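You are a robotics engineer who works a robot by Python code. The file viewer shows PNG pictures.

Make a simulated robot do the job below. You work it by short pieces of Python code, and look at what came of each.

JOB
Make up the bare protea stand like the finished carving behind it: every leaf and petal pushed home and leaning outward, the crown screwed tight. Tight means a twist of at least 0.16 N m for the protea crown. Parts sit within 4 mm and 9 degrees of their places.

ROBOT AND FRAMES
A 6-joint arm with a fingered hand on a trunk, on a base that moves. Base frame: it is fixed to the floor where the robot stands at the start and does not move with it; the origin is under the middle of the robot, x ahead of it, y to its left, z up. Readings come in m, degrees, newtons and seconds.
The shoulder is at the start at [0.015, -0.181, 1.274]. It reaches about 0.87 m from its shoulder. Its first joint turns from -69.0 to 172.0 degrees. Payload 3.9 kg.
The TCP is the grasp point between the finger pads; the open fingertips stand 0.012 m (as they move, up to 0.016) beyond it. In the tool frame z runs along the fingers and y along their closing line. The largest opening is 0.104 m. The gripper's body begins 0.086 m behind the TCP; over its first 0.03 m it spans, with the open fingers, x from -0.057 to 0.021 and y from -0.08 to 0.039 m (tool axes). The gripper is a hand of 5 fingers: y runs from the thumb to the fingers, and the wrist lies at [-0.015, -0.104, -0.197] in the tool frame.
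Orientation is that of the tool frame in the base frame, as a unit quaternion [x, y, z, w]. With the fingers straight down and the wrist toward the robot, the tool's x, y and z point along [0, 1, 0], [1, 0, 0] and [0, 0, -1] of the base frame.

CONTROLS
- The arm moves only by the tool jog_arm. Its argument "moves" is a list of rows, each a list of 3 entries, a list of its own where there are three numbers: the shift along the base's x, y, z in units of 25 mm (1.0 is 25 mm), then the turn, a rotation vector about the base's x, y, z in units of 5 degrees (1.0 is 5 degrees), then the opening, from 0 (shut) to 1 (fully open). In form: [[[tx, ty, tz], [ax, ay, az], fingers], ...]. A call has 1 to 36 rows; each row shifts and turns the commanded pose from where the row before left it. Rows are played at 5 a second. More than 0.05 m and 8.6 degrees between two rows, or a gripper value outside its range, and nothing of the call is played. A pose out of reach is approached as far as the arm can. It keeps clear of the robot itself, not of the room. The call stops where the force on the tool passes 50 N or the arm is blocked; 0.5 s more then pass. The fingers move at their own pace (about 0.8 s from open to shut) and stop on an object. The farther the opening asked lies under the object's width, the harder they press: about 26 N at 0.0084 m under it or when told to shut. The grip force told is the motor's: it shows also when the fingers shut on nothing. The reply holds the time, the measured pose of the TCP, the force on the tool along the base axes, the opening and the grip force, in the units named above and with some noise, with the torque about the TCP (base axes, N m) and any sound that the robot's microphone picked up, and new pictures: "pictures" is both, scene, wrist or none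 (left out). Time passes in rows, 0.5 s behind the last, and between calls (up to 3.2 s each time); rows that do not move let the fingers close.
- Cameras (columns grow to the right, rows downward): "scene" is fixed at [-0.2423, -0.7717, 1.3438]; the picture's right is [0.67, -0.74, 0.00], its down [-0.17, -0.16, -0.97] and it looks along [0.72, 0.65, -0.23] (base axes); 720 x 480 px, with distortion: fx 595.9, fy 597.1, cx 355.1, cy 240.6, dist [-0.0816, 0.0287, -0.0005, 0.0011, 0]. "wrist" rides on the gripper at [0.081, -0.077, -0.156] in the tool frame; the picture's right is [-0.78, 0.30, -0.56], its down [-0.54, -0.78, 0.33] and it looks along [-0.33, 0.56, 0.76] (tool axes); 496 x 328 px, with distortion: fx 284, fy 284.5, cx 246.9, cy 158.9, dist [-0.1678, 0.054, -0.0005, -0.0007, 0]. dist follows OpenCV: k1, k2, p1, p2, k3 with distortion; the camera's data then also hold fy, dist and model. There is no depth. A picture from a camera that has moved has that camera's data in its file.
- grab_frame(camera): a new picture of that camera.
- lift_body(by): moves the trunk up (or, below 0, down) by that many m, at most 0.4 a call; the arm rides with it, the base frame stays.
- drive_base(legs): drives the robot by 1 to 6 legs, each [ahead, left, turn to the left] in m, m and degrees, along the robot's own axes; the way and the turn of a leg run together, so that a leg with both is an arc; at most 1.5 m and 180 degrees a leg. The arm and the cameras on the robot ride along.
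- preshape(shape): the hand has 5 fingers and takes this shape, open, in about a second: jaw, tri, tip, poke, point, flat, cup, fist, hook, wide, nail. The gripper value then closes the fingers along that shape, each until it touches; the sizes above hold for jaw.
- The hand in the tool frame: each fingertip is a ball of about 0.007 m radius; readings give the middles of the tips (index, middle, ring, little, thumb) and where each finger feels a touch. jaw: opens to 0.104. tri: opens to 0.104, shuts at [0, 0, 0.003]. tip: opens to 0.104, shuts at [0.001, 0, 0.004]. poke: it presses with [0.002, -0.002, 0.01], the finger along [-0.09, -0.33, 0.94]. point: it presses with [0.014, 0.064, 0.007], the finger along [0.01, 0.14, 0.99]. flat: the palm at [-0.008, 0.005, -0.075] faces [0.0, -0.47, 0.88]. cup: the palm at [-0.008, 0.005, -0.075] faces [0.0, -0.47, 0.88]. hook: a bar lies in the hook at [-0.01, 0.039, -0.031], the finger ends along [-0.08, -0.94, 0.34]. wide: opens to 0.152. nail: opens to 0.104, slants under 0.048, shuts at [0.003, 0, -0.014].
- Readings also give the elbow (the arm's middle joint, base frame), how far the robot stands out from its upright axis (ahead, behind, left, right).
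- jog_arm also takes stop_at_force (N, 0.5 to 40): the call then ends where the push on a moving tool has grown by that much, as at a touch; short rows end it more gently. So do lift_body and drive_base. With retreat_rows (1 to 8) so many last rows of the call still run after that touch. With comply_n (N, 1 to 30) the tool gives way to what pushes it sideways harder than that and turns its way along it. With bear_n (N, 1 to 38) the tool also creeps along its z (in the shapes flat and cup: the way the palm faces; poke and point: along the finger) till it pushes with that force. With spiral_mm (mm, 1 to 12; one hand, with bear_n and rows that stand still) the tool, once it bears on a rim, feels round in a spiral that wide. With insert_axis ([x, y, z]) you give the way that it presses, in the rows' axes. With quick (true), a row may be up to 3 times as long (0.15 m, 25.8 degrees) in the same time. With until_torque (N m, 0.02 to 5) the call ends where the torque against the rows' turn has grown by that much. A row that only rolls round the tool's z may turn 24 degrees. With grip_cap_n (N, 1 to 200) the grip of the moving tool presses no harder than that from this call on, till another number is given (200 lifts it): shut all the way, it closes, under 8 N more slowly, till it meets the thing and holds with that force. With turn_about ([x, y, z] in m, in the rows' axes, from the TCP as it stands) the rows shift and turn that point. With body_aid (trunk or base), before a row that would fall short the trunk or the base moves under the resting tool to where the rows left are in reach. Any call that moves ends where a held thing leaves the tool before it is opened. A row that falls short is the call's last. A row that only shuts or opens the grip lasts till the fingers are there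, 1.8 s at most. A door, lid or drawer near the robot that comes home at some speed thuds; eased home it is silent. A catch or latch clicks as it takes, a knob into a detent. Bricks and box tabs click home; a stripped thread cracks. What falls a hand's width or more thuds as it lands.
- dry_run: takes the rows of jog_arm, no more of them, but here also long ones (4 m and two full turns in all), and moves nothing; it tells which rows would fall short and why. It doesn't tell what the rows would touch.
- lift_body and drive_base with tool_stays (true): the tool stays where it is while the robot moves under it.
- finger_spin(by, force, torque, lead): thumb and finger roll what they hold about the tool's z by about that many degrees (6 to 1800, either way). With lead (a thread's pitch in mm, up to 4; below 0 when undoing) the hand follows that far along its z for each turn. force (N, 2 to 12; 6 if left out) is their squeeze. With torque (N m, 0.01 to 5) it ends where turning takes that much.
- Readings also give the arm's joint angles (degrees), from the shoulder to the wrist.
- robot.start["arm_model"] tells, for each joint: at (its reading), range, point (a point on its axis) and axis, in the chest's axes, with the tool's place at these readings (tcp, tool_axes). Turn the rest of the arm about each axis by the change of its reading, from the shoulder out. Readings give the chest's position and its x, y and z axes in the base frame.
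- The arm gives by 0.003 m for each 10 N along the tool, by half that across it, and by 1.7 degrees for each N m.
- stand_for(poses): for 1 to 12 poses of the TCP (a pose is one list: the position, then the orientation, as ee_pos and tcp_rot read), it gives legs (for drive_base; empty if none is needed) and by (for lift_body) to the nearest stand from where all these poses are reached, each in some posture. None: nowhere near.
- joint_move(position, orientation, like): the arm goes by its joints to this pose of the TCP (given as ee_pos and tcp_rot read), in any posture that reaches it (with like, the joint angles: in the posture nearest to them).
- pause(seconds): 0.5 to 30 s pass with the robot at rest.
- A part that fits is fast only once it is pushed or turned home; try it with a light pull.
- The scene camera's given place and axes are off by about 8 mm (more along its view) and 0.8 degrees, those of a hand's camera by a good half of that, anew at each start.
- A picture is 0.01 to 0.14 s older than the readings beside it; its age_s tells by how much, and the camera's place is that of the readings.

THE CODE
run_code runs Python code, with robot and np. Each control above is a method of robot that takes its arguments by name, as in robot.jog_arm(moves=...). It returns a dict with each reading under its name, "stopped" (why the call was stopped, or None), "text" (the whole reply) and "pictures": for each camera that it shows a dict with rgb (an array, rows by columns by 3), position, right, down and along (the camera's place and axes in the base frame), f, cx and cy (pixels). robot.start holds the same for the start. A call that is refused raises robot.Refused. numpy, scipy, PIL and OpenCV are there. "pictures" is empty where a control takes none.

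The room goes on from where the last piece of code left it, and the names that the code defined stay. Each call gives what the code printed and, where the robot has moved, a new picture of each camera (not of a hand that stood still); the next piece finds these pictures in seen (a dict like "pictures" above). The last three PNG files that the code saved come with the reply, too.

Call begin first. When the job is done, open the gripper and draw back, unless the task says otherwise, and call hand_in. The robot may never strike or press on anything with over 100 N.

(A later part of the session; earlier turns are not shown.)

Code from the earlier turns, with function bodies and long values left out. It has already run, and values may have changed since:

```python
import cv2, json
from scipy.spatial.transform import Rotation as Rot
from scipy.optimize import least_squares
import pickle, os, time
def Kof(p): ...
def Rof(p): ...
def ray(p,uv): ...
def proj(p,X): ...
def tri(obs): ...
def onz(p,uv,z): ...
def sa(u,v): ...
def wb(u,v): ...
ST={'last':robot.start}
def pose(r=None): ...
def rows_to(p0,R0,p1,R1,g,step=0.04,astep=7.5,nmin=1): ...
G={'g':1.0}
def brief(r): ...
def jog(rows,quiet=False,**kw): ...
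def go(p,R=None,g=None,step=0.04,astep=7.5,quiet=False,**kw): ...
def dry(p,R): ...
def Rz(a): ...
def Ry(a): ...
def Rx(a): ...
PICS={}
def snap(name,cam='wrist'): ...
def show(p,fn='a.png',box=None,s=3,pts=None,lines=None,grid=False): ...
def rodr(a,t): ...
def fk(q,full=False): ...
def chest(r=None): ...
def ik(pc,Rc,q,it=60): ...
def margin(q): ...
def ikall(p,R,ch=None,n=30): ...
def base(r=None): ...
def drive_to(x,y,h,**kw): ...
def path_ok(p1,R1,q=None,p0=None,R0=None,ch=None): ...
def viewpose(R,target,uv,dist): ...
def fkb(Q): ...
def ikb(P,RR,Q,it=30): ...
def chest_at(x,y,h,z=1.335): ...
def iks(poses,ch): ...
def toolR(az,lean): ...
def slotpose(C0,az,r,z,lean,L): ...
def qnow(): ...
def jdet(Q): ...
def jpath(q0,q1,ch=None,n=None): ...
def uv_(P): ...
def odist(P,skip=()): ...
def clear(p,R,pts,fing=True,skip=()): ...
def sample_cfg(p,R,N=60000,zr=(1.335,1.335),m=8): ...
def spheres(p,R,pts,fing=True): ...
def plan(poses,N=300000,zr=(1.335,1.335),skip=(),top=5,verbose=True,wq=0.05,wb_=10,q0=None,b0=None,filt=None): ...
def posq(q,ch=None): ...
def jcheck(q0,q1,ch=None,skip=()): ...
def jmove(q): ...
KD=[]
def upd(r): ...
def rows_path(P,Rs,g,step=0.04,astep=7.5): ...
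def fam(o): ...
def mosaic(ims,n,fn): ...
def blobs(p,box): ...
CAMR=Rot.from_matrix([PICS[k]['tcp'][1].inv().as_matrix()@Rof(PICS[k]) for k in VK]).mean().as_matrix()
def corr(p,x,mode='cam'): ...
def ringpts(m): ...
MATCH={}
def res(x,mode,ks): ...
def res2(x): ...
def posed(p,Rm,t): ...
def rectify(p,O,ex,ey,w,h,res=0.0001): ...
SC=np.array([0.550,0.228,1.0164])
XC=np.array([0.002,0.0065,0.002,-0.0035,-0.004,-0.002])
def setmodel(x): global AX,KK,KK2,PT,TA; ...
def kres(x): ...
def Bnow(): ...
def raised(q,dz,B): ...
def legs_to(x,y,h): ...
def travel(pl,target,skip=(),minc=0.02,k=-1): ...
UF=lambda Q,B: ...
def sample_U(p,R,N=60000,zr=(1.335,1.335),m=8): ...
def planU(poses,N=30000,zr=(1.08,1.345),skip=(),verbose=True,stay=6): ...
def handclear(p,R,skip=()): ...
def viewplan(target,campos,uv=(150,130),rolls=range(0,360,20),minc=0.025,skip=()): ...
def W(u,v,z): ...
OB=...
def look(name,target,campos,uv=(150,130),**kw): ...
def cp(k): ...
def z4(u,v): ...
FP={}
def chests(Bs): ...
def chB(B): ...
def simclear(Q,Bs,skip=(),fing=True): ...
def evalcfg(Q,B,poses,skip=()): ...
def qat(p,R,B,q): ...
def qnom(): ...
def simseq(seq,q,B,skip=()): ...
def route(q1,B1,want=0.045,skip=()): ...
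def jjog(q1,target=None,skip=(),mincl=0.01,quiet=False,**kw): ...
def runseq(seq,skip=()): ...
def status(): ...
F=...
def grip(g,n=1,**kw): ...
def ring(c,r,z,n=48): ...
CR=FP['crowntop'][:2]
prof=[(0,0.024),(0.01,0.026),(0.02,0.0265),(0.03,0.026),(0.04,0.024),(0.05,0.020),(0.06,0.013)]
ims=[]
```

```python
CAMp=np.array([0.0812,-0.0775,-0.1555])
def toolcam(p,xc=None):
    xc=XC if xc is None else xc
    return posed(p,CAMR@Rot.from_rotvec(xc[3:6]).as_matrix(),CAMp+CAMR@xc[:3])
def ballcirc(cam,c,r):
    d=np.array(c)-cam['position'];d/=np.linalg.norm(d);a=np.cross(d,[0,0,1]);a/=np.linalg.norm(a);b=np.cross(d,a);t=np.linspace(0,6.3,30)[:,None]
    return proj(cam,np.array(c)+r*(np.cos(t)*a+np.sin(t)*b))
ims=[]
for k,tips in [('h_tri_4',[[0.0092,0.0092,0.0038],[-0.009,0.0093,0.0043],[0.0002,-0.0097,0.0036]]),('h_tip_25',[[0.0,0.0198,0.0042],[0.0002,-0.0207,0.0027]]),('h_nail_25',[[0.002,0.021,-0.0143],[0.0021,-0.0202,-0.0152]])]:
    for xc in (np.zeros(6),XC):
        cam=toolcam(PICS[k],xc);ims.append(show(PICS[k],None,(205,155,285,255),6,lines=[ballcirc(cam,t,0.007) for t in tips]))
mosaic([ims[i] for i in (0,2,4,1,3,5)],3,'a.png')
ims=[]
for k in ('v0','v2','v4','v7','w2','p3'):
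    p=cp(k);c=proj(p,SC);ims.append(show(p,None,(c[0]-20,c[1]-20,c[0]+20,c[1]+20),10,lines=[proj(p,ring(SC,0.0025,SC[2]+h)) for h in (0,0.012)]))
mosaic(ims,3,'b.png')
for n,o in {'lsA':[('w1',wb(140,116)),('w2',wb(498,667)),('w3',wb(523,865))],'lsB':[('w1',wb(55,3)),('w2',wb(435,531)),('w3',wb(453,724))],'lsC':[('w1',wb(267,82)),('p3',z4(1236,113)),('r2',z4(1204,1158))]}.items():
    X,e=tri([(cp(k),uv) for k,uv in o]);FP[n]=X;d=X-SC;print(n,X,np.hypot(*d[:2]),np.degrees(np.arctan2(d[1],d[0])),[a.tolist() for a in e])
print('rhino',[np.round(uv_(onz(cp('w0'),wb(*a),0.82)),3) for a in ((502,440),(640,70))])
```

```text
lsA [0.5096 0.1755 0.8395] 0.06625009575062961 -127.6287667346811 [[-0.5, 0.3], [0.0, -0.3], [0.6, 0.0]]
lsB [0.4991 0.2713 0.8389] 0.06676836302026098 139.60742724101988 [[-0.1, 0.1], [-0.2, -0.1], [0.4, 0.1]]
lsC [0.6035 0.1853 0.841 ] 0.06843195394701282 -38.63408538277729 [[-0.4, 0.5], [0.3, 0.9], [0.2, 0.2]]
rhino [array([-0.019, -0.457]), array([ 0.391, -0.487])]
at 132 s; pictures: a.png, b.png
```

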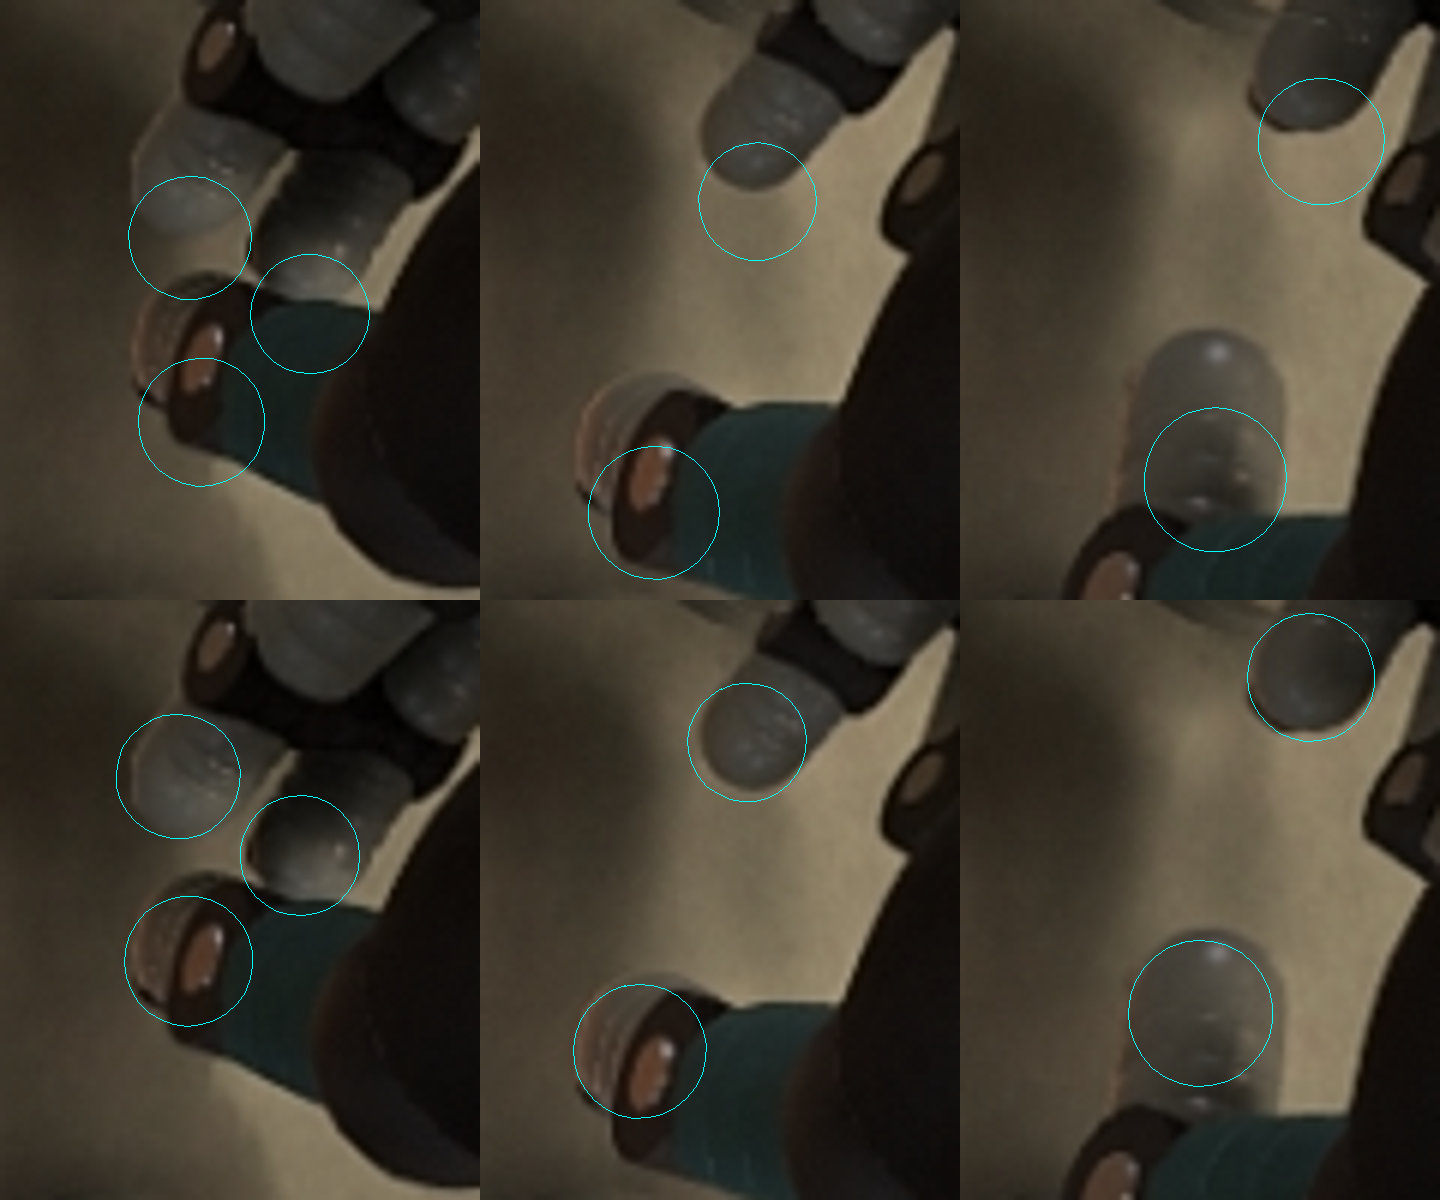

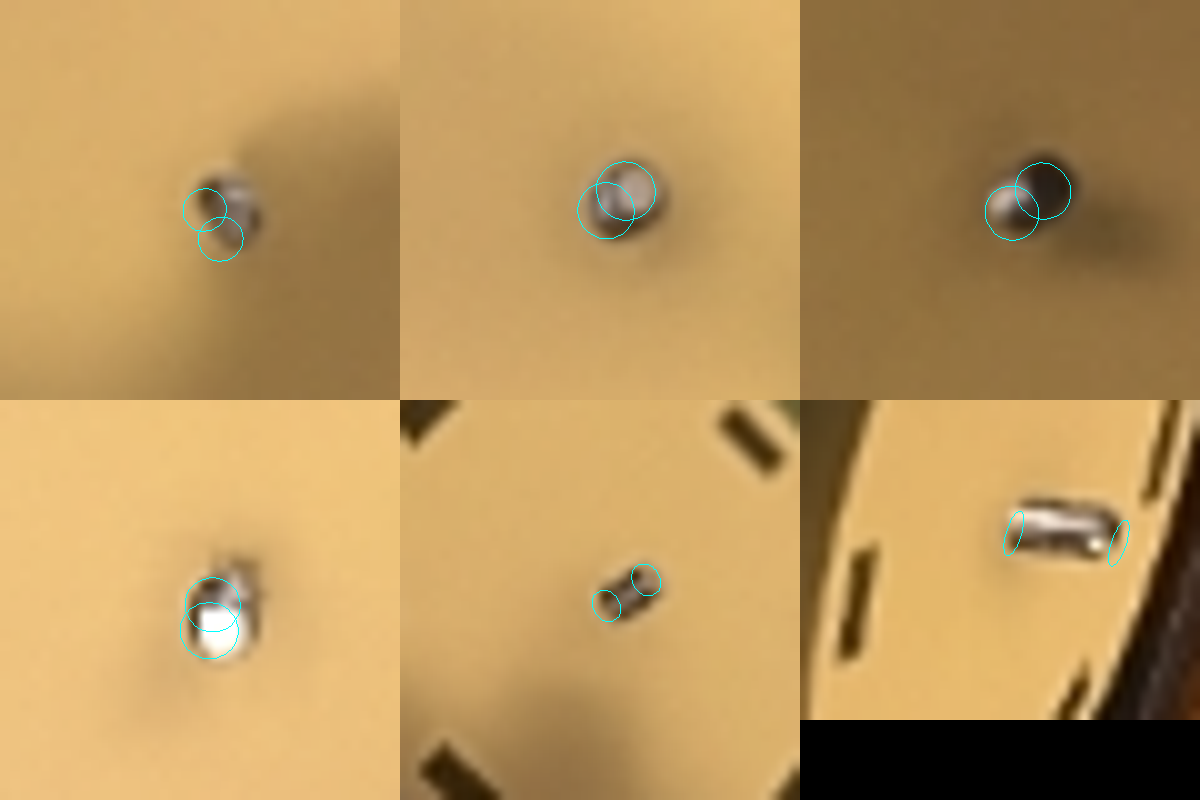

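```python
OBS={'cFL':[('w1',wb(597,150)),('p2',z4(182,463)),('p3',z4(846,721))],
'cFR':[('w0',wb(537,108)),('w1',wb(730,298)),('p2',z4(754,266)),('p3',z4(366,890))],
'tip20':[('w0',wb(325,2)),('w1',wb(594,150)),('p2',z4(688,771)),('p3',z4(925,596))],
'tip21':[('w0',wb(425,54)),('w1',wb(654,215)),('p2',z4(910,625)),('p3',z4(705,664))],
'tip10':[('w0',wb(263,108)),('w1',wb(513,199)),('p1',wb(358,256)),('p3',z4(927,254))],
'tip11':[('w0',wb(377,160)),('w1',wb(581,272)),('p1',wb(586,256)),('p3',z4(667,286))],
'tip12':[('w0',wb(484,208)),('w1',wb(647,343)),('p1',wb(751,259)),('p3',z4(341,339))],
'tip02':[('w0',wb(441,338)),('w1',wb(564,424)),('p1',wb(807,535))],
'slot10':[('p1',wb(281,433)),('p3',z4(742,108))],'slot11':[('p1',wb(460,410)),('p3',z4(523,124))],'slot12':[('p1',wb(601,394)),('p3',z4(267,146))],
'slot20':[('p1',wb(240,167)),('p3',z4(758,406))],'slot21':[('p1',wb(417,173)),('p3',z4(566,445))],
'slotL0':[('p2',z4(439,490)),('p3',z4(716,702))],'slotL1':[('p2',z4(671,396)),('p3',z4(503,773))],
'crowntop':[('p1',wb(651,98)),('p3',z4(392,614)),('p2',z4(1018,612))],
'lsA':[('w1',wb(140,116)),('w2',wb(498,667)),('w3',wb(523,865))],'lsB':[('w1',wb(55,3)),('w2',wb(435,531)),('w3',wb(453,724))],'lsC':[('w1',wb(267,82)),('p3',z4(1236,113)),('r2',z4(1204,1158))]}
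OBS.update({k:v for k,v in F.items() if k not in('rNL','rNR')})
for k in ('w2','w3'):
    b=blobs(PICS[k],(150,100,270,290));U=proj(cp(k),ringpts([0.55,0.228,1.0164,0.9995,0.042,0.063,29]));D=np.linalg.norm(b[:,None]-U[None],axis=2);ok=D.min(1)<3.5;MATCH[k]=(b[ok],D.argmin(1)[ok]);print(k,ok.sum())
hp=lambda x,y:np.array([205+(x+.5)/6-.5,155+(y+.5)/6-.5])
HT=[([0.0021,-0.0202,-0.0152],hp(250,403)),([0.002,0.021,-0.0143],hp(353,68)),([0.0,0.0198,0.0042],hp(275,135)),([0.0092,0.0092,0.0038],hp(186,172)),([-0.009,0.0093,0.0043],hp(302,250))]
views=sorted(set(MATCH)|{k for o in OBS.values() for k,_ in o});names=list(OBS)
def unpack(x):
    d=x[13:13+6*len(views)].reshape(-1,6);X=x[13+6*len(views):].reshape(-1,3);cams={}
    for k,e in zip(views,d):
        q=corr(PICS[k],x[:6]);cams[k]=posed(q,Rot.from_rotvec(e[3:]).as_matrix()@Rof(q),q['position']+e[:3])
    return d,X,cams
def bres(x):
    d,X,cams=unpack(x);o=[x[:3]/0.005,x[3:6]/0.008,d[:,:3].ravel()/0.0008,d[:,3:].ravel()/0.002];RP=ringpts(x[6:13])
    for k,(b,j) in MATCH.items(): o.append((b-proj(cams[k],RP[j])).ravel()/0.15)
    for n,P in zip(names,X):
        for k,uv in OBS[n]: o.append((uv-proj(cams[k],P))/0.4)
    tc=toolcam(PICS['v0'],x[:6])
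    for P,uv in HT: o.append((uv-proj(tc,P))/0.7)
    return np.concatenate(o)
x0=np.r_[XC,0.55,0.228,1.0164,0.9995,0.042,0.063,29,np.zeros(6*len(views)),np.concatenate([FP[n] for n in names])]
t=time.time();sb=least_squares(bres,x0,x_scale='jac',loss='soft_l1',max_nfev=12);print(time.time()-t,sb.cost,len(sb.fun),sb.x[:13],sb.fun[-10:])
d,X,CAMS=unpack(sb.x)
for k,e in zip(views,d): print(k,(e[:3]*1000).round(1),np.degrees(e[3:]).round(2))
XC=sb.x[:6].copy();SM=sb.x[6:13].copy();SC=np.r_[SM[:2],SM[2]]
for n,P in zip(names,X): FP[n]=P;print(n,P,np.round(uv_(P),4))
```

```text
w2 11
w3 5
20.664314031600952 143.53431587408545 590 [ 0.0019  0.0066  0.0017 -0.0037 -0.0042 -0.0023  0.55    0.228   1.0163  0.9993  0.0418  0.0627 28.9663] [ 1.8912 -1.9959  0.211  -2.0166  1.5652 -1.5307  1.5225 -0.7732  0.2486 -1.0412]
p1 [-0.  -0.1  0.1] [-0.02  0.01 -0.03]
p2 [-0.1 -0.2  0.1] [-0.02  0.02 -0.03]
p3 [0.1 0.  0.1] [ 0.02 -0.03 -0.02]
r1 [-0.3  0.1  0.1] [0.01 0.03 0.04]
r2 [ 0.2  0.  -0.1] [-0.   -0.03 -0.  ]
v0 [ 1.1 -0.5  0.4] [-0.05 -0.13 -0.06]
v1 [-0.1 -0.6  0.1] [-0.09  0.02  0.01]
v2 [-0.5 -0.1  0.6] [-0.02  0.07 -0.04]
v3 [0.7 0.1 0.3] [ 0.02 -0.1  -0.  ]
v4 [0.4 0.7 0.9] [ 0.09 -0.07 -0.02]
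v5 [ 1.1 -0.1  0.5] [-0.02 -0.12 -0.01]
v6 [-0.5  1.2  0.8] [ 0.13  0.07 -0.06]
v7 [-0.1  0.3  0.4] [ 0.06  0.03 -0.07]
w0 [-0.1  0.6  0.2] [ 0.08 -0.    0.08]
w1 [-0.1 -0.3 -0.1] [-0.03  0.01 -0.02]
w2 [-0.5  0.1 -0.3] [0.01 0.04 0.02]
w3 [-0.  -0.2 -0.1] [-0.02  0.   -0.06]
cFL [0.8653 0.0778 0.8269] [ 0.2696 -0.222 ]
cFR [ 0.9118 -0.1022  0.8276] [ 0.2711 -0.408 ]
tip20 [0.7634 0.0213 0.929 ] [ 0.1571 -0.2522]
tip21 [ 0.7795 -0.0415  0.9288] [ 0.1574 -0.317 ]
tip10 [ 0.672  -0.002   0.9295] [ 0.0627 -0.2527]
tip11 [ 0.6884 -0.0651  0.9293] [ 0.0634 -0.3179]
tip12 [ 0.7052 -0.1284  0.9289] [ 0.0644 -0.3834]
tip02 [ 0.6144 -0.153   0.9274] [-0.0298 -0.3853]
slot10 [ 0.6473 -0.0083  0.8273] [ 0.0373 -0.2528]
slot11 [ 0.664  -0.0715  0.8278] [ 0.0381 -0.3182]
slot12 [ 0.68   -0.1343  0.8264] [ 0.0385 -0.383 ]
slot20 [0.738  0.0149 0.8272] [ 0.1308 -0.2523]
slot21 [ 0.7547 -0.0478  0.8272] [ 0.1319 -0.3171]
slotL0 [0.8502 0.0179 0.826 ] [ 0.2404 -0.2765]
slotL1 [ 0.87   -0.0591  0.8266] [ 0.241 -0.356]
crowntop [ 0.777  -0.1096  0.8952] [ 0.1385 -0.3825]
lsA [0.5091 0.1753 0.8389] [-0.0525 -0.0413]
lsB [0.4988 0.2711 0.8382] [-0.0393  0.0542]
lsC [0.6035 0.1851 0.8407] [ 0.0415 -0.0545]
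rFL [0.7427 0.6366 0.8229] [0.2858 0.3498]
rFR [0.7812 0.4539 0.8249] [0.2789 0.1633]
rt10 [0.5892 0.5744 0.9126] [0.1218 0.3266]
rt11 [0.6031 0.5104 0.9129] [0.1198 0.2611]
rt12 [0.6172 0.4463 0.9128] [0.118  0.1955]
rt20 [0.6807 0.5946 0.9131] [0.2155 0.324 ]
rt21 [0.6948 0.5307 0.9136] [0.2137 0.2587]
rt00 [0.4972 0.5544 0.9121] [0.0277 0.3294]
rt02 [0.5255 0.4261 0.9129] [0.0241 0.1982]
rs10 nearedge [0.5178 0.5585 0.8252] [0.0487 0.3285]
rs12 nearedge [0.5464 0.431  0.8262] [0.0456 0.1978]
rs20 nearedge [0.6098 0.5786 0.826 ] [0.1428 0.3257]
rs21 nearedge [0.6236 0.5151 0.8267] [0.1408 0.2608]
rtipL0 [0.8143 0.5978 0.8975] [0.3458 0.2948]
rtipL1 [0.8317 0.5198 0.8975] [0.3439 0.215 ]
at 132 s; pictures: none, as the robot has not moved
```

```python
XT=XC.copy();XT[:3]+=[-0.0006,0.0008,0]
TC=toolcam(PICS['v0'],XT);print([np.round(uv-proj(TC,P),1) for P,uv in HT])
TCp=np.array(TC['position']);TCR=Rof(TC)
def truetool(cam):
    R=Rof(cam)@TCR.T;return cam['position']-R@TCp,Rot.from_matrix(R)
def settle(name='last'):
    upd(robot.pause(seconds=0.5));snap(name);return cp(name)
OB['rhino']=('b',-0.05,0.5,-0.9,-0.46,1.0)
CRp=np.r_[FP['crowntop'][:2],0.859];Rc=toolR(-11,0)
pl=planU([(CRp+[0,0,h],Rc) for h in (0,0.06,0.14)],N=40000)
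r=travel(pl,(CRp+[0,0,0.14],Rc));status()
c=settle('c0');print(truetool(c)[0]-pose()[0])
prof=[(0,0.0285),(0.01,0.029),(0.02,0.029),(0.03,0.028),(0.04,0.0255),(0.05,0.021),(0.06,0.0135)]
show(c,'a.png',(100,50,330,280),5,lines=[proj(c,ring(CRp,r_,0.827+h)) for h,r_ in prof],pts=[proj(c,FP[n]) for n in ('crowntop','tip21','tip11','tip12','slot21','slot12')])
```

```text
[array([ 0.3, -0. ]), array([-0.8, -0.2]), array([0.2, 0.1]), array([0.2, 0.6]), array([-0.7,  0.4])]
  sc39 [ -32.  123.    0.   89. -105.   40.  -91.] [ 0.08 -0.05 43.64  1.14] m24 sv0.071 cl0.013
route clearance 0.045 [('lift', 1.31), ('xy', [0.08, -0.05]), ('turn', 43.64), ('lift', 1.14)]
  left over [-0.0012  0.0113  0.0003] 0.5
t147 p [ 0.7769 -0.1098  0.9992] F [0.1, 1.2, -0.4] T [0.02, 0.02, 0.01] gap 0.0977 gf 0.1 J [2.3, 109.7, 0.0, 92.1, -103.2, 65.7, -114.3] 
base [ 0.0839 -0.0523 43.3   ] chest z 1.143 ypr [43.4  7.5 -0.7] arm clear 0.115 hand 0.013 q [   2.3  109.7    0.    92.1 -103.2   65.7 -114.3] tcp [ 0.7769 -0.1098  0.9992] [ 0.138 -0.383]
[ 0.0015 -0.0006  0.0004]
at 147 s; pictures: scene, wrist, a.png
```

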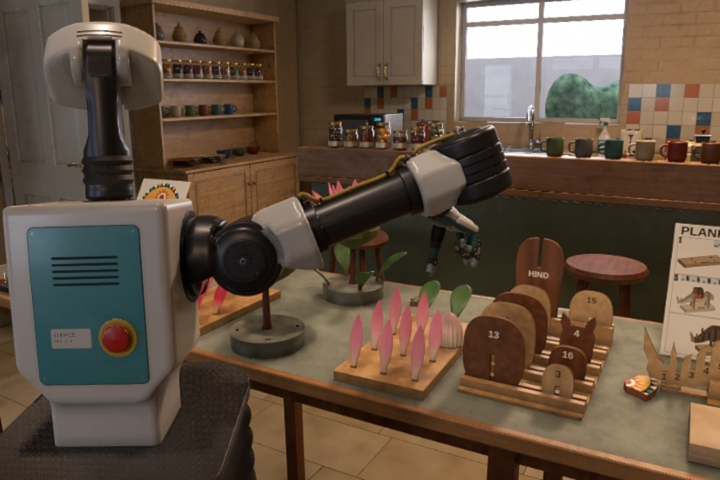

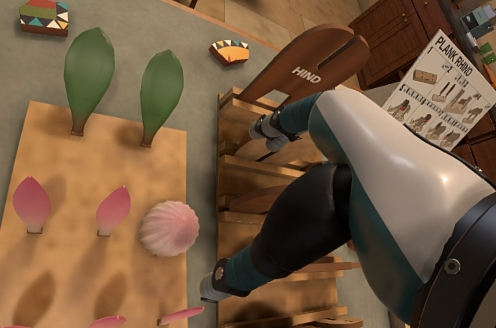

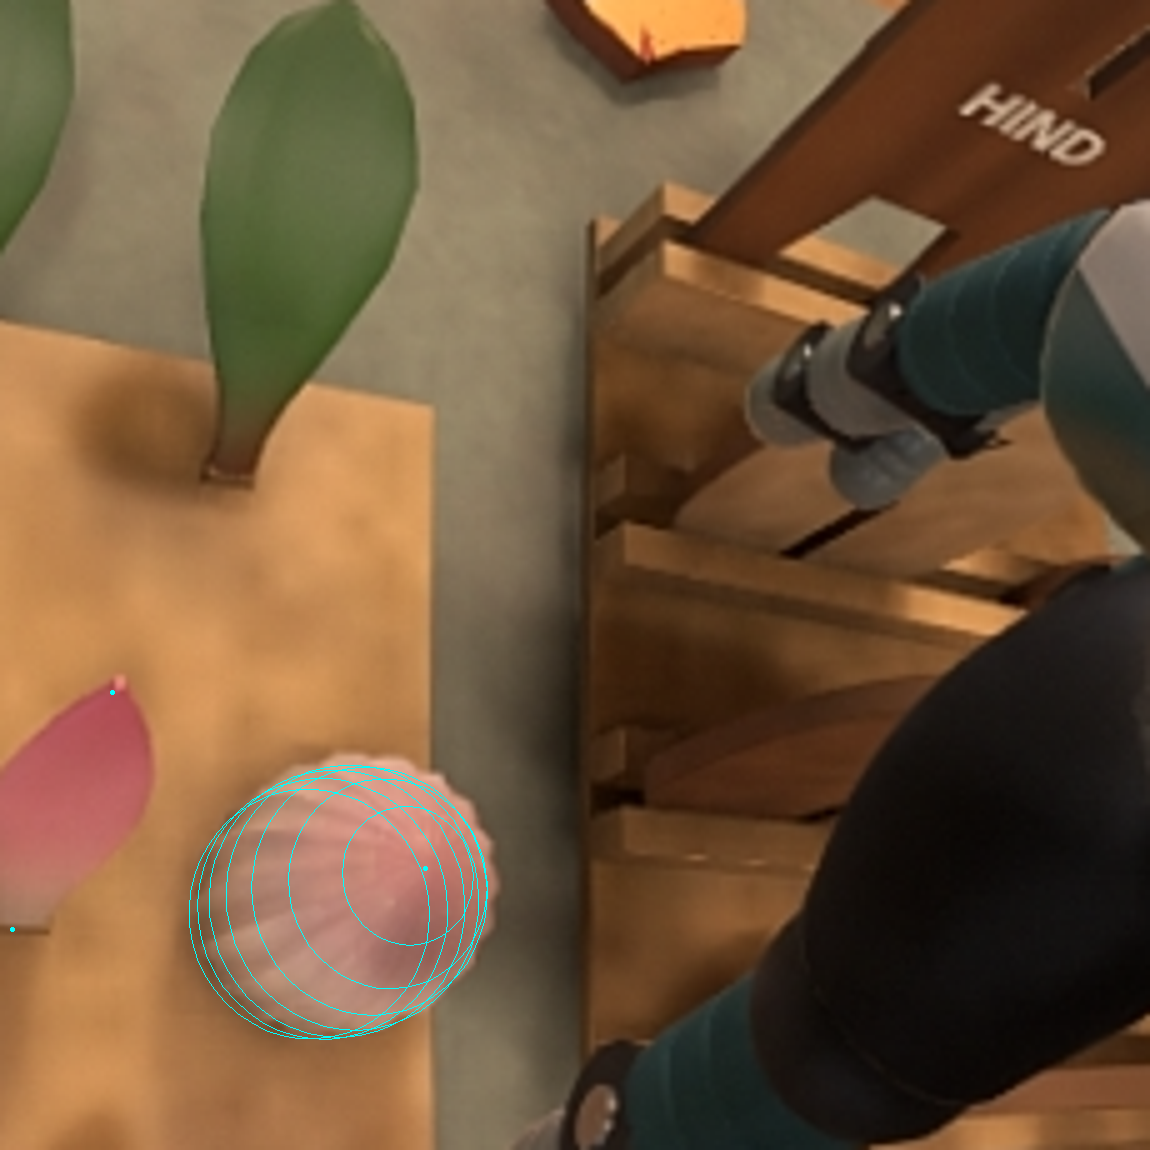

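```python
def chests(Bs):
    Bs=np.atleast_2d(Bs);pit=37*np.maximum(0,1.34-Bs[:,3])
    Cz=Rot.from_euler('z',Bs[:,2:3],degrees=True)
    c=np.c_[Bs[:,:2],Bs[:,3]]+Cz.apply(np.c_[-0.03+0.24*(1.345-Bs[:,3]),np.full(len(Bs),-0.003),np.zeros(len(Bs))])
    return c,(Cz*Rot.from_euler('y',pit[:,None],degrees=True)).as_matrix()
print(chB(Bnow())[0],chest()[0])
uvc=proj(c,np.r_[CRp[:2],0.855])+[1.4,-1.4];X=onz(c,uvc,0.855);print(X)
dtrue=truetool(c)[0]-pose()[0]
tgt=np.r_[X[:2],0.859]-dtrue;print(tgt)
grip(0.74,3)
r=go(tgt+[0,0,0.06],Rc,step=0.02,stop_at_force=3)
c=settle('c1');print(truetool(c)[0]-pose()[0],r['fingertips'])
show(c,'a.png',(100,70,330,300),5,lines=[proj(c,ring(X,r_,0.827+h)) for h,r_ in prof],pts=[proj(c,FP[n]) for n in ('crowntop','tip21','tip11','tip12','slot21','slot12')])
```

```text
[ 0.0995 -0.0417  1.1425] [ 0.0822 -0.032   1.1425]
[ 0.7789 -0.1107  0.855 ]
[ 0.7774 -0.1101  0.8586]
t155 p [ 0.7784 -0.1126  0.9192] F [-0.1, -0.7, 0.0] T [0.02, 0.0, 0.01] gap 0.0757 gf 0.2 J [-9.5, 108.9, 0.0, 92.7, -108.6, 56.3, -105.9] 
[0.0005 0.0004 0.0012] [[0.0082, 0.0446, 0.0031], [-0.0086, 0.0463, 0.0038], [-0.0244, -0.0072, -0.0552], [-0.0366, -0.0071, -0.0616], [-0.0006, -0.0463, 0.0032]]
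at 156 s; pictures: scene, wrist, a.png
```

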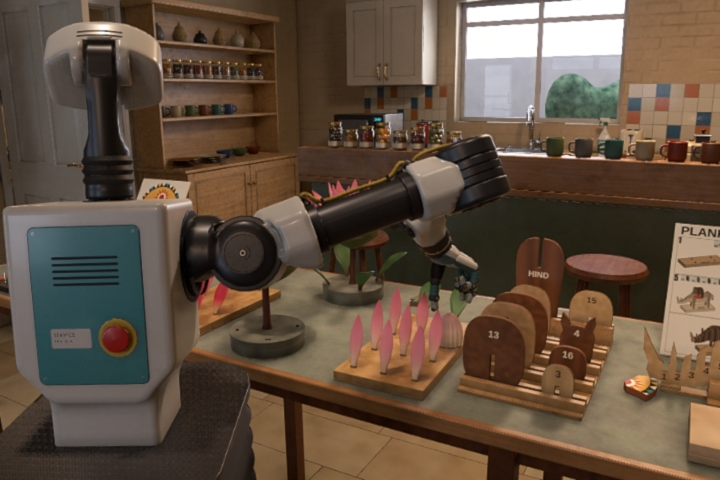

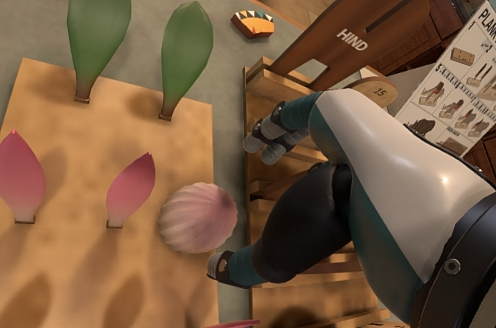

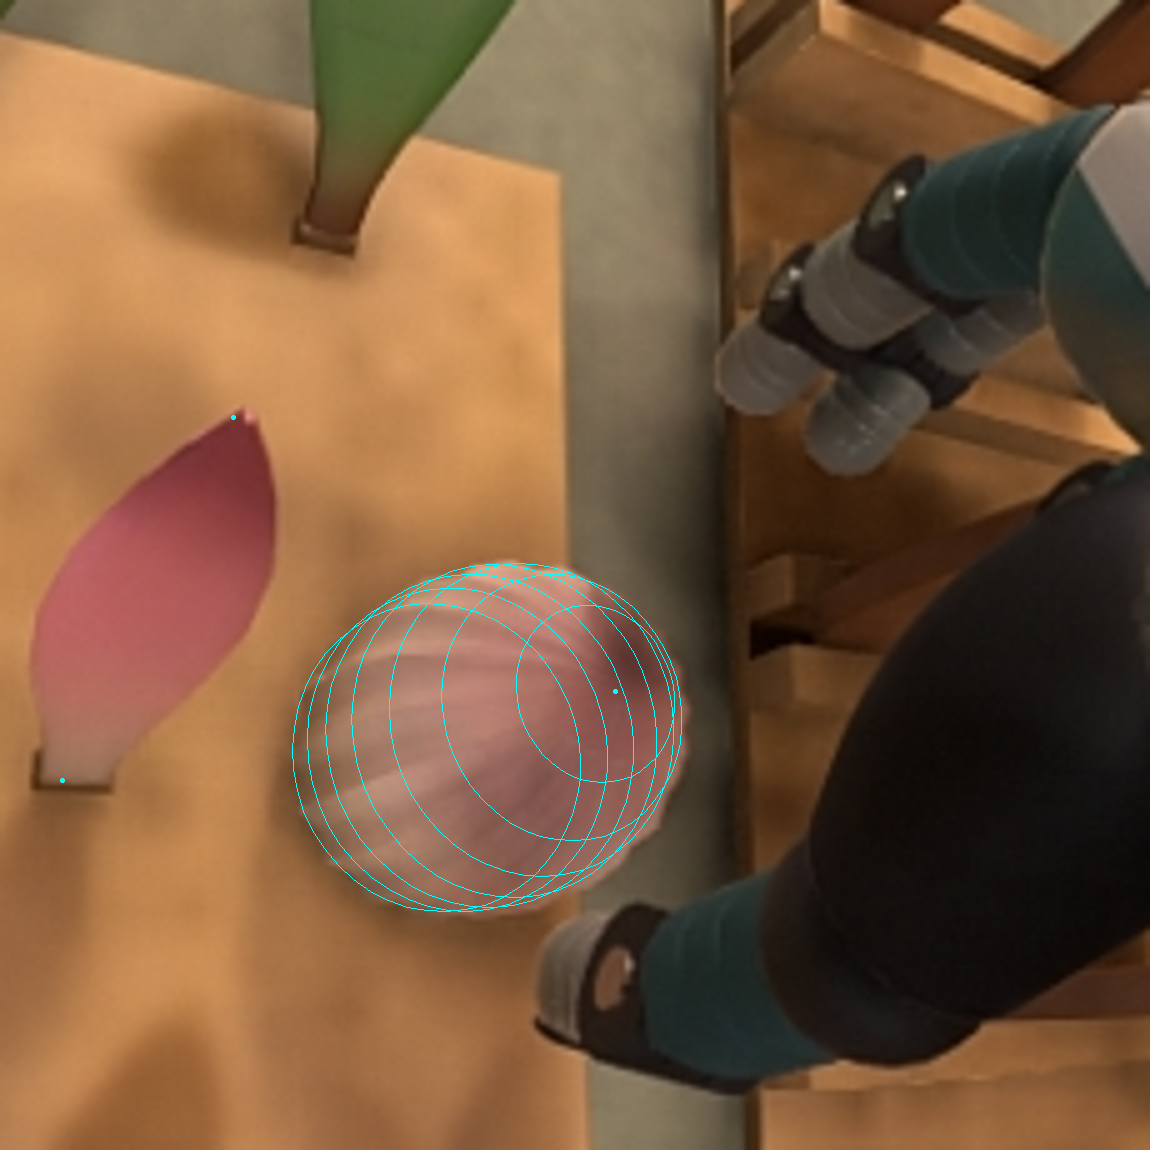

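```python
def step(d,rv=(0,0,0),n=1,hold=0,quiet=True,**kw):
    rows=[[list(map(float,np.array(d)/n/0.025)),list(map(float,np.array(rv)/n/5)),float(G['g'])]]*n+[[[0,0,0],[0,0,0],float(G['g'])]]*hold
    return jog(rows,quiet=quiet,**kw)
def track(im0,im1,uv,w=10):
    a=cv2.cvtColor(im0,cv2.COLOR_RGB2GRAY);b=cv2.cvtColor(im1,cv2.COLOR_RGB2GRAY)
    p0=np.array(uv,np.float32).reshape(-1,1,2);p1,st,er=cv2.calcOpticalFlowPyrLK(a,b,p0,None,winSize=(2*w+1,2*w+1),maxLevel=2,criteria=(3,50,0.001));return p1.reshape(-1,2)
c0=c;uv0=np.array([[114.,225.],[165,117],[212,105]]);P0=np.array([onz(c0,u,0.827) for u in uv0]);e0=pose()[0];cum=np.zeros(3)
for d in [(0,0,0),(0,1,0),(0,1,0),(0,1,0),(0,-1,0),(0,-1,0),(1,0,0),(1,0,0),(-1,0,0),(-1,0,0),(0,0,2),(0,0,-2),(0,0.5,0),(0,0,0)]:
    r=step(np.array(d)/1000);cum+=d;c=settle();u1=track(c0['rgb'],c['rgb'],uv0)
    P1=np.array([onz(c,u,0.827) for u in u1])
    print(d,cum,'ee',((pose()[0]-e0)*1000).round(1),'cam',((c['position']-c0['position'])*1000).round(1),'img err',((P1-P0).mean(0)*1000).round(2),np.degrees(Rot.from_matrix(Rof(c)@Rof(c0).T).as_rotvec()).round(2))
```

```text
(0, 0, 0) [0. 0. 0.] ee [0. 0. 0.] cam [ 0. -0.  0.] img err [0.02 0.05 0.  ] [-0. -0. -0.]
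(0, 1, 0) [0. 1. 0.] ee [-0.9  3.4 -1.4] cam [ 0.3  3.2 -0.4] img err [0.85 1.52 0.  ] [-0.07 -0.04 -0.  ]
(0, 1, 0) [0. 2. 0.] ee [0.4 3.7 0. ] cam [-1.1  2.3 -1.1] img err [-0.36  0.99  0.  ] [ 0.27 -0.21  0.54]
(0, 1, 0) [0. 3. 0.] ee [ 0.6  4.6 -0.1] cam [-0.6  2.3 -1.5] img err [-0.07  0.22  0.  ] [ 0.22 -0.27  0.48]
(0, -1, 0) [0. 2. 0.] ee [ 0.5  4.7 -0.2] cam [-0.6  2.3 -1.5] img err [ 0.41 -0.05  0.  ] [ 0.23 -0.26  0.47]
(0, -1, 0) [0. 1. 0.] ee [ 0.4  3.8 -0.5] cam [-0.4  2.5 -1. ] img err [0.25 0.38 0.  ] [ 0.13 -0.29  0.43]
(1, 0, 0) [1. 1. 0.] ee [ 2.2  4.9 -0.6] cam [ 0.1  2.6 -1.4] img err [0.18 0.47 0.  ] [ 0.11 -0.3   0.44]
(1, 0, 0) [2. 1. 0.] ee [ 2.6  4.8 -1. ] cam [ 0.3  2.3 -3.3] img err [-1.43  1.15  0.  ] [ 0.23 -0.22  0.43]
(-1, 0, 0) [1. 1. 0.] ee [ 0.8  4.1 -0.5] cam [-1.5  3.  -2.1] img err [-2.11  1.28  0.  ] [ 0.15 -0.19  0.47]
(-1, 0, 0) [0. 1. 0.] ee [ 0.8  3.9 -0.2] cam [-1.8  1.8  0.7] img err [ 0.53 -0.14  0.  ] [ 0.15 -0.25  0.49]
(0, 0, 2) [0. 1. 2.] ee [0.1 3.3 1.2] cam [-1.6  2.7  0.9] img err [0.25 1.13 0.  ] [ 0.12 -0.33  0.51]
(0, 0, -2) [0. 1. 0.] ee [ 1.5  3.9 -1.4] cam [-1.2  1.6 -0.7] img err [-0.66  0.46  0.  ] [ 0.22 -0.29  0.55]
(0, 0.5, 0) [0.  1.5 0. ] ee [ 0.9  4.  -1.3] cam [-0.9  1.9 -2.2] img err [-0.75  0.23  0.  ] [ 0.12 -0.22  0.49]
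(0, 0, 0) [0.  1.5 0. ] ee [ 0.9  4.  -1.2] cam [-1.   1.9 -2.1] img err [-0.81  0.28  0.  ] [ 0.11 -0.23  0.49]
at 170 s; pictures: scene, wrist
```

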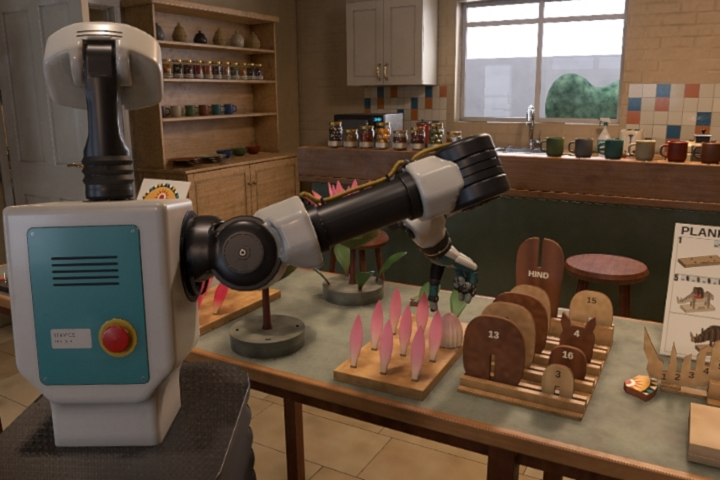

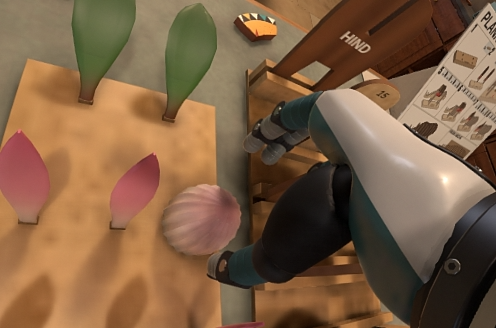

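```python
r=go(np.array([0.7786,-0.1112,0.860]),Rc,step=0.015,stop_at_force=3)
c=settle('c2');
def crown_lines(cam,base,Rm=np.eye(3)):
    return [proj(cam,np.array(base)+(ring((0,0),r_,h))@Rm.T) for h,r_ in prof]
Rt=pose()[1].as_matrix()
def crown_tool(b): return crown_lines(TC,b,np.diag([1,-1,-1.]))
show(c,'a.png',(130,90,330,290),6,lines=crown_tool([0,0,pose()[0][2]-0.827]))
```

```text
t173 p [ 0.7776 -0.1084  0.8603] F [0.4, 0.4, 0.1] T [-0.04, -0.02, -0.02] gap 0.0757 gf 0.0 J [-24.2, 115.0, 0.0, 91.7, -110.7, 44.4, -94.1]
at 173 s; pictures: scene, wrist, a.png
```

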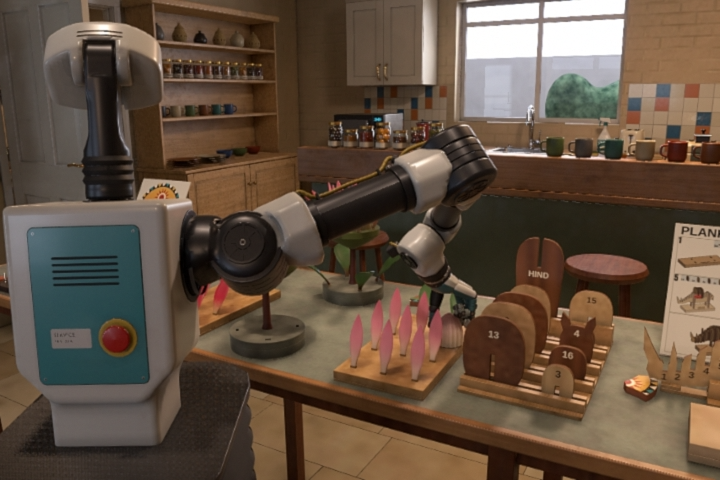

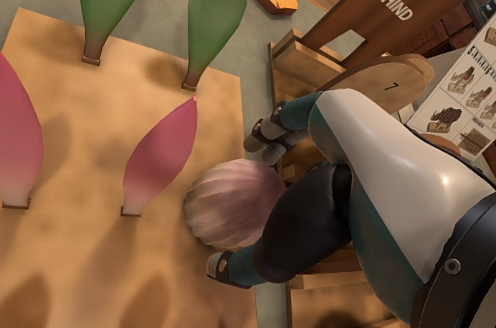

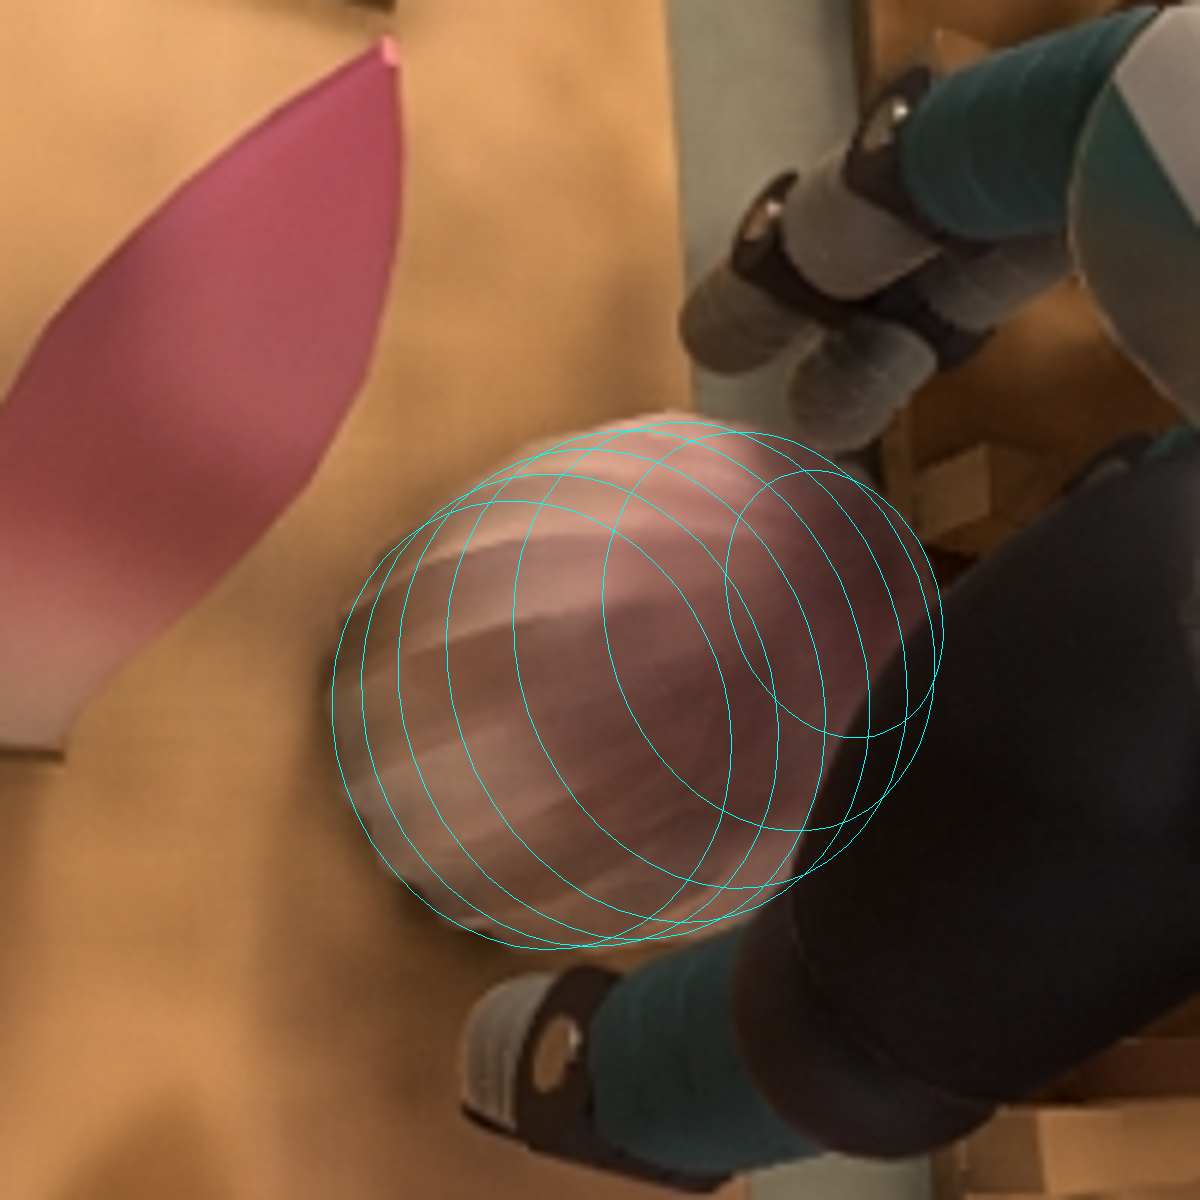

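```python
r=step([0,0,-0.005],n=2,stop_at_force=3);brief(r)
r=grip(0.0,8,grip_cap_n=6);print(r['text'])
r=grip(0.0,4,grip_cap_n=18);print(r['text'])
c=settle('c3');show(c,'a.png',(130,90,330,290),6,lines=crown_tool([0,0,pose()[0][2]-0.827]))
```

```text
t175 p [ 0.7778 -0.1095  0.8564] F [-0.1, -0.8, -0.3] T [0.0, -0.02, -0.01] gap 0.0757 gf 0.1 J [-25.1, 115.2, 0.0, 91.3, -110.8, 43.7, -93.7] 
time_s: 177.7
ee_pos: [0.7777, -0.1094, 0.8562]
tcp_rot: [0.773, 0.635, 0.003, 0.0]
ft_force: [0.0, 0.6, 0.3]
mean force: [0.0, 0.12, 0.23]
torque: [-0.01, -0.03, -0.03]
finger_gap: 0.0488
grasp_force: 6.4
shape: tri
fingertips: [[0.0083, 0.0296, 0.0039], [-0.0093, 0.0317, 0.0041], [-0.0262, -0.006, -0.0642], [-0.0372, -0.0073, -0.0708], [0.0003, -0.0334, 0.0032]]
touch: [[0.0073, 0.0252, 0.0048], [-0.009, 0.0273, 0.0049], -, -, [-0.0015, -0.0279, 0.0025]]
joint angles: [-25.1, 115.3, 0.0, 91.3, -110.9, 43.6, -93.6]
elbow: [0.5153, -0.3019, 1.2368]
joints allow a turn about the tool's z of: [110.0, -20.0]
trunk travel left (down, up): [-0.242, 0.215]
robot x, y, heading: [0.0839, -0.0523, 43.3]
stands out: [0.511, 0.299, 0.287, 0.586]
chest position: [0.0824, -0.0316, 1.1425]
chest axes: [[0.7207, 0.6808, -0.1307], [-0.6878, 0.7258, -0.012], [0.0867, 0.0986, 0.9913]]
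time_s: 178.5
ee_pos: [0.7776, -0.1094, 0.8563]
tcp_rot: [0.773, 0.635, 0.002, 0.0]
ft_force: [-0.4, 0.7, 0.8]
mean force: [0.31, 0.12, 0.16]
torque: [-0.01, 0.04, 0.0]
finger_gap: 0.0462
grasp_force: 17.7
shape: tri
fingertips: [[0.0092, 0.0287, 0.0036], [-0.0097, 0.0306, 0.0032], [-0.0257, -0.0058, -0.0652], [-0.037, -0.0057, -0.0693], [-0.0004, -0.0331, 0.0025]]
touch: [[0.0082, 0.0249, 0.0035], [-0.009, 0.0269, 0.0037], -, -, [-0.0017, -0.028, 0.0025]]
joint angles: [-25.1, 115.2, 0.0, 91.3, -110.7, 43.7, -93.8]
elbow: [0.5172, -0.3001, 1.2385]
joints allow a turn about the tool's z of: [110.0, -20.0]
trunk travel left (down, up): [-0.242, 0.215]
robot x, y, heading: [0.0839, -0.0523, 43.3]
stands out: [0.511, 0.299, 0.287, 0.586]
chest position: [0.0824, -0.0317, 1.1425]
chest axes: [[0.7207, 0.6808, -0.1307], [-0.6878, 0.7258, -0.012], [0.0867, 0.0985, 0.9914]]
at 179 s; pictures: scene, wrist, a.png
```

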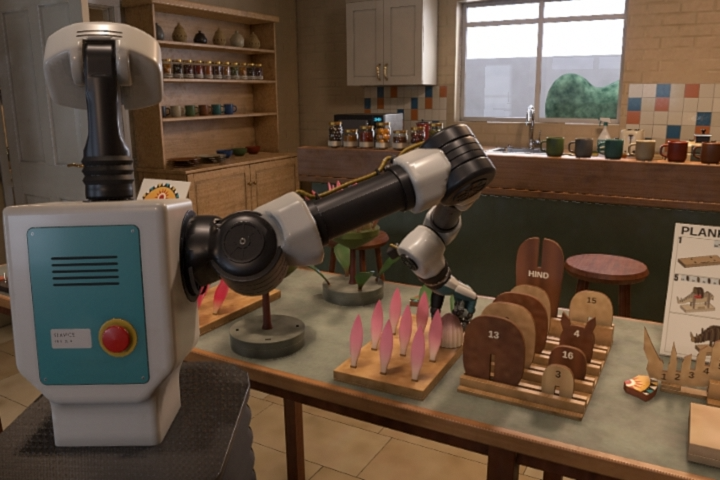

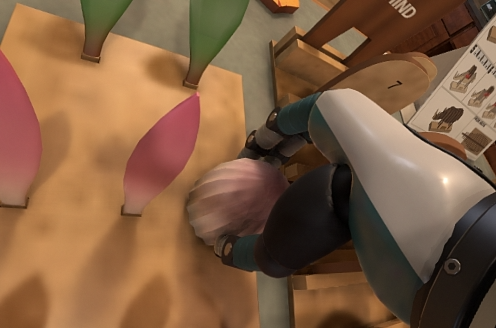

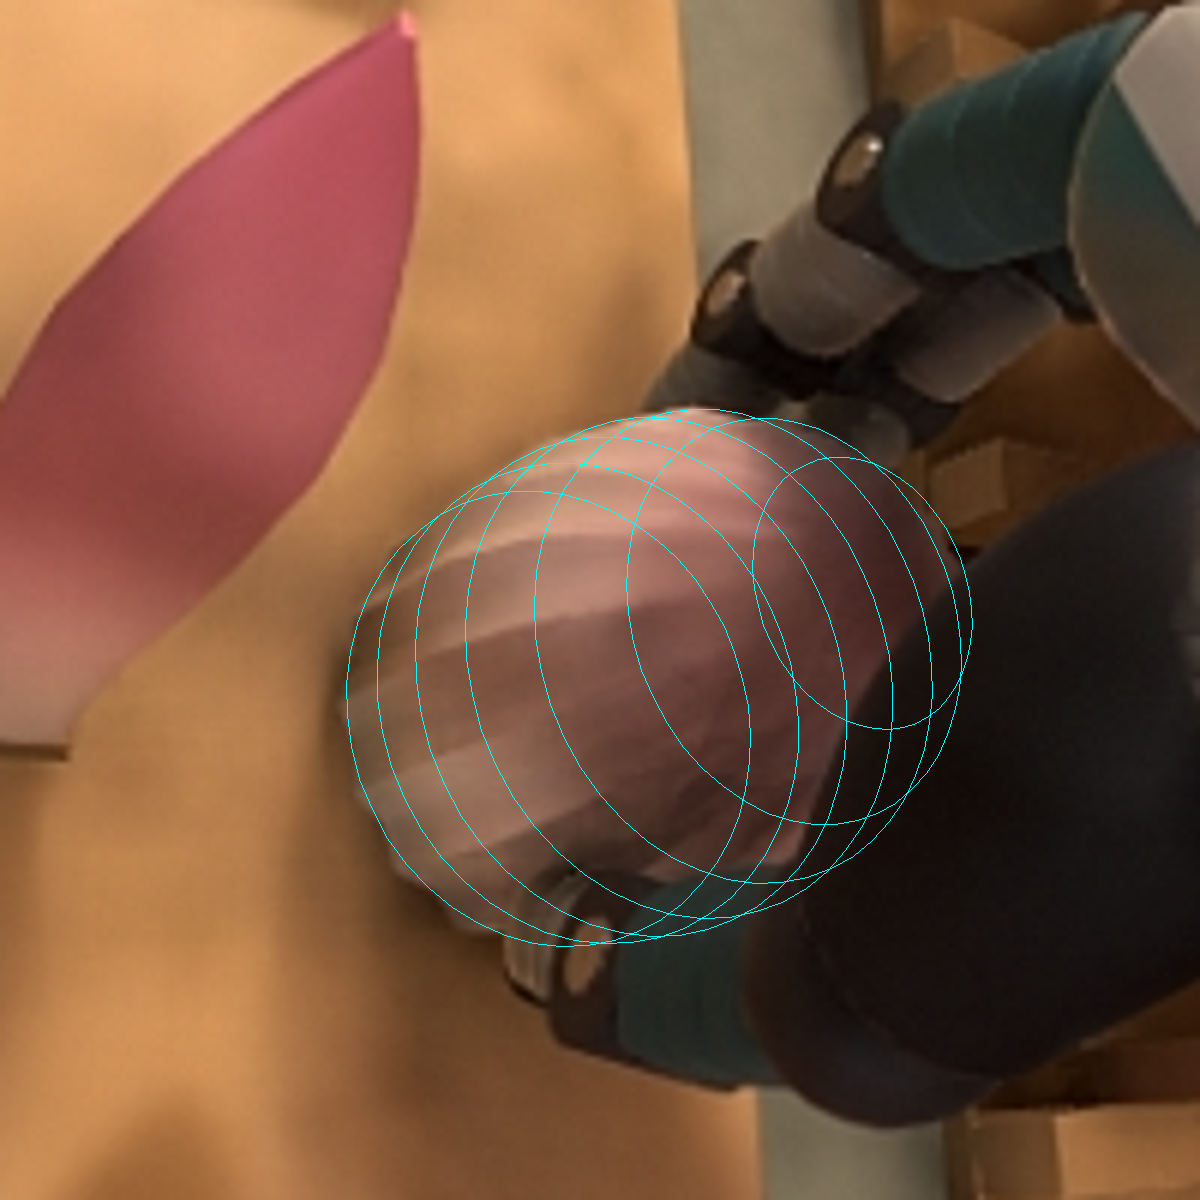

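```python
r=step([0,0,0.03],n=6,stop_at_force=6);brief(r)
r=step([0,0,0.11],n=5,stop_at_force=6);brief(r);print(r['touch'] if 'touch' in r else None)
c=settle('c4');show(c,'a.png',(130,90,330,290),6,lines=crown_tool([0,0,0.0293]));print(ST['last']['mean force'])
```

```text
t181 p [ 0.7777 -0.1114  0.8862] F [-1.3, -0.6, -0.8] T [0.0, -0.02, 0.0] gap 0.0455 gf 18.2 J [-16.6, 111.0, 0.0, 92.5, -110.1, 50.4, -100.4] 
t186 p [ 0.7784 -0.1103  0.9967] F [0.1, 0.6, -1.0] T [0.0, 0.0, 0.03] gap 0.0452 gf 17.6 J [1.8, 109.8, 0.0, 91.8, -103.2, 65.2, -114.4] 
[[0.0065, 0.0257, 0.0041], [-0.0072, 0.0274, 0.0047], None, None, [0.0001, -0.0281, 0.0028]]
[0.19, 0.29, -0.92]
at 187 s; pictures: scene, wrist, a.png
```

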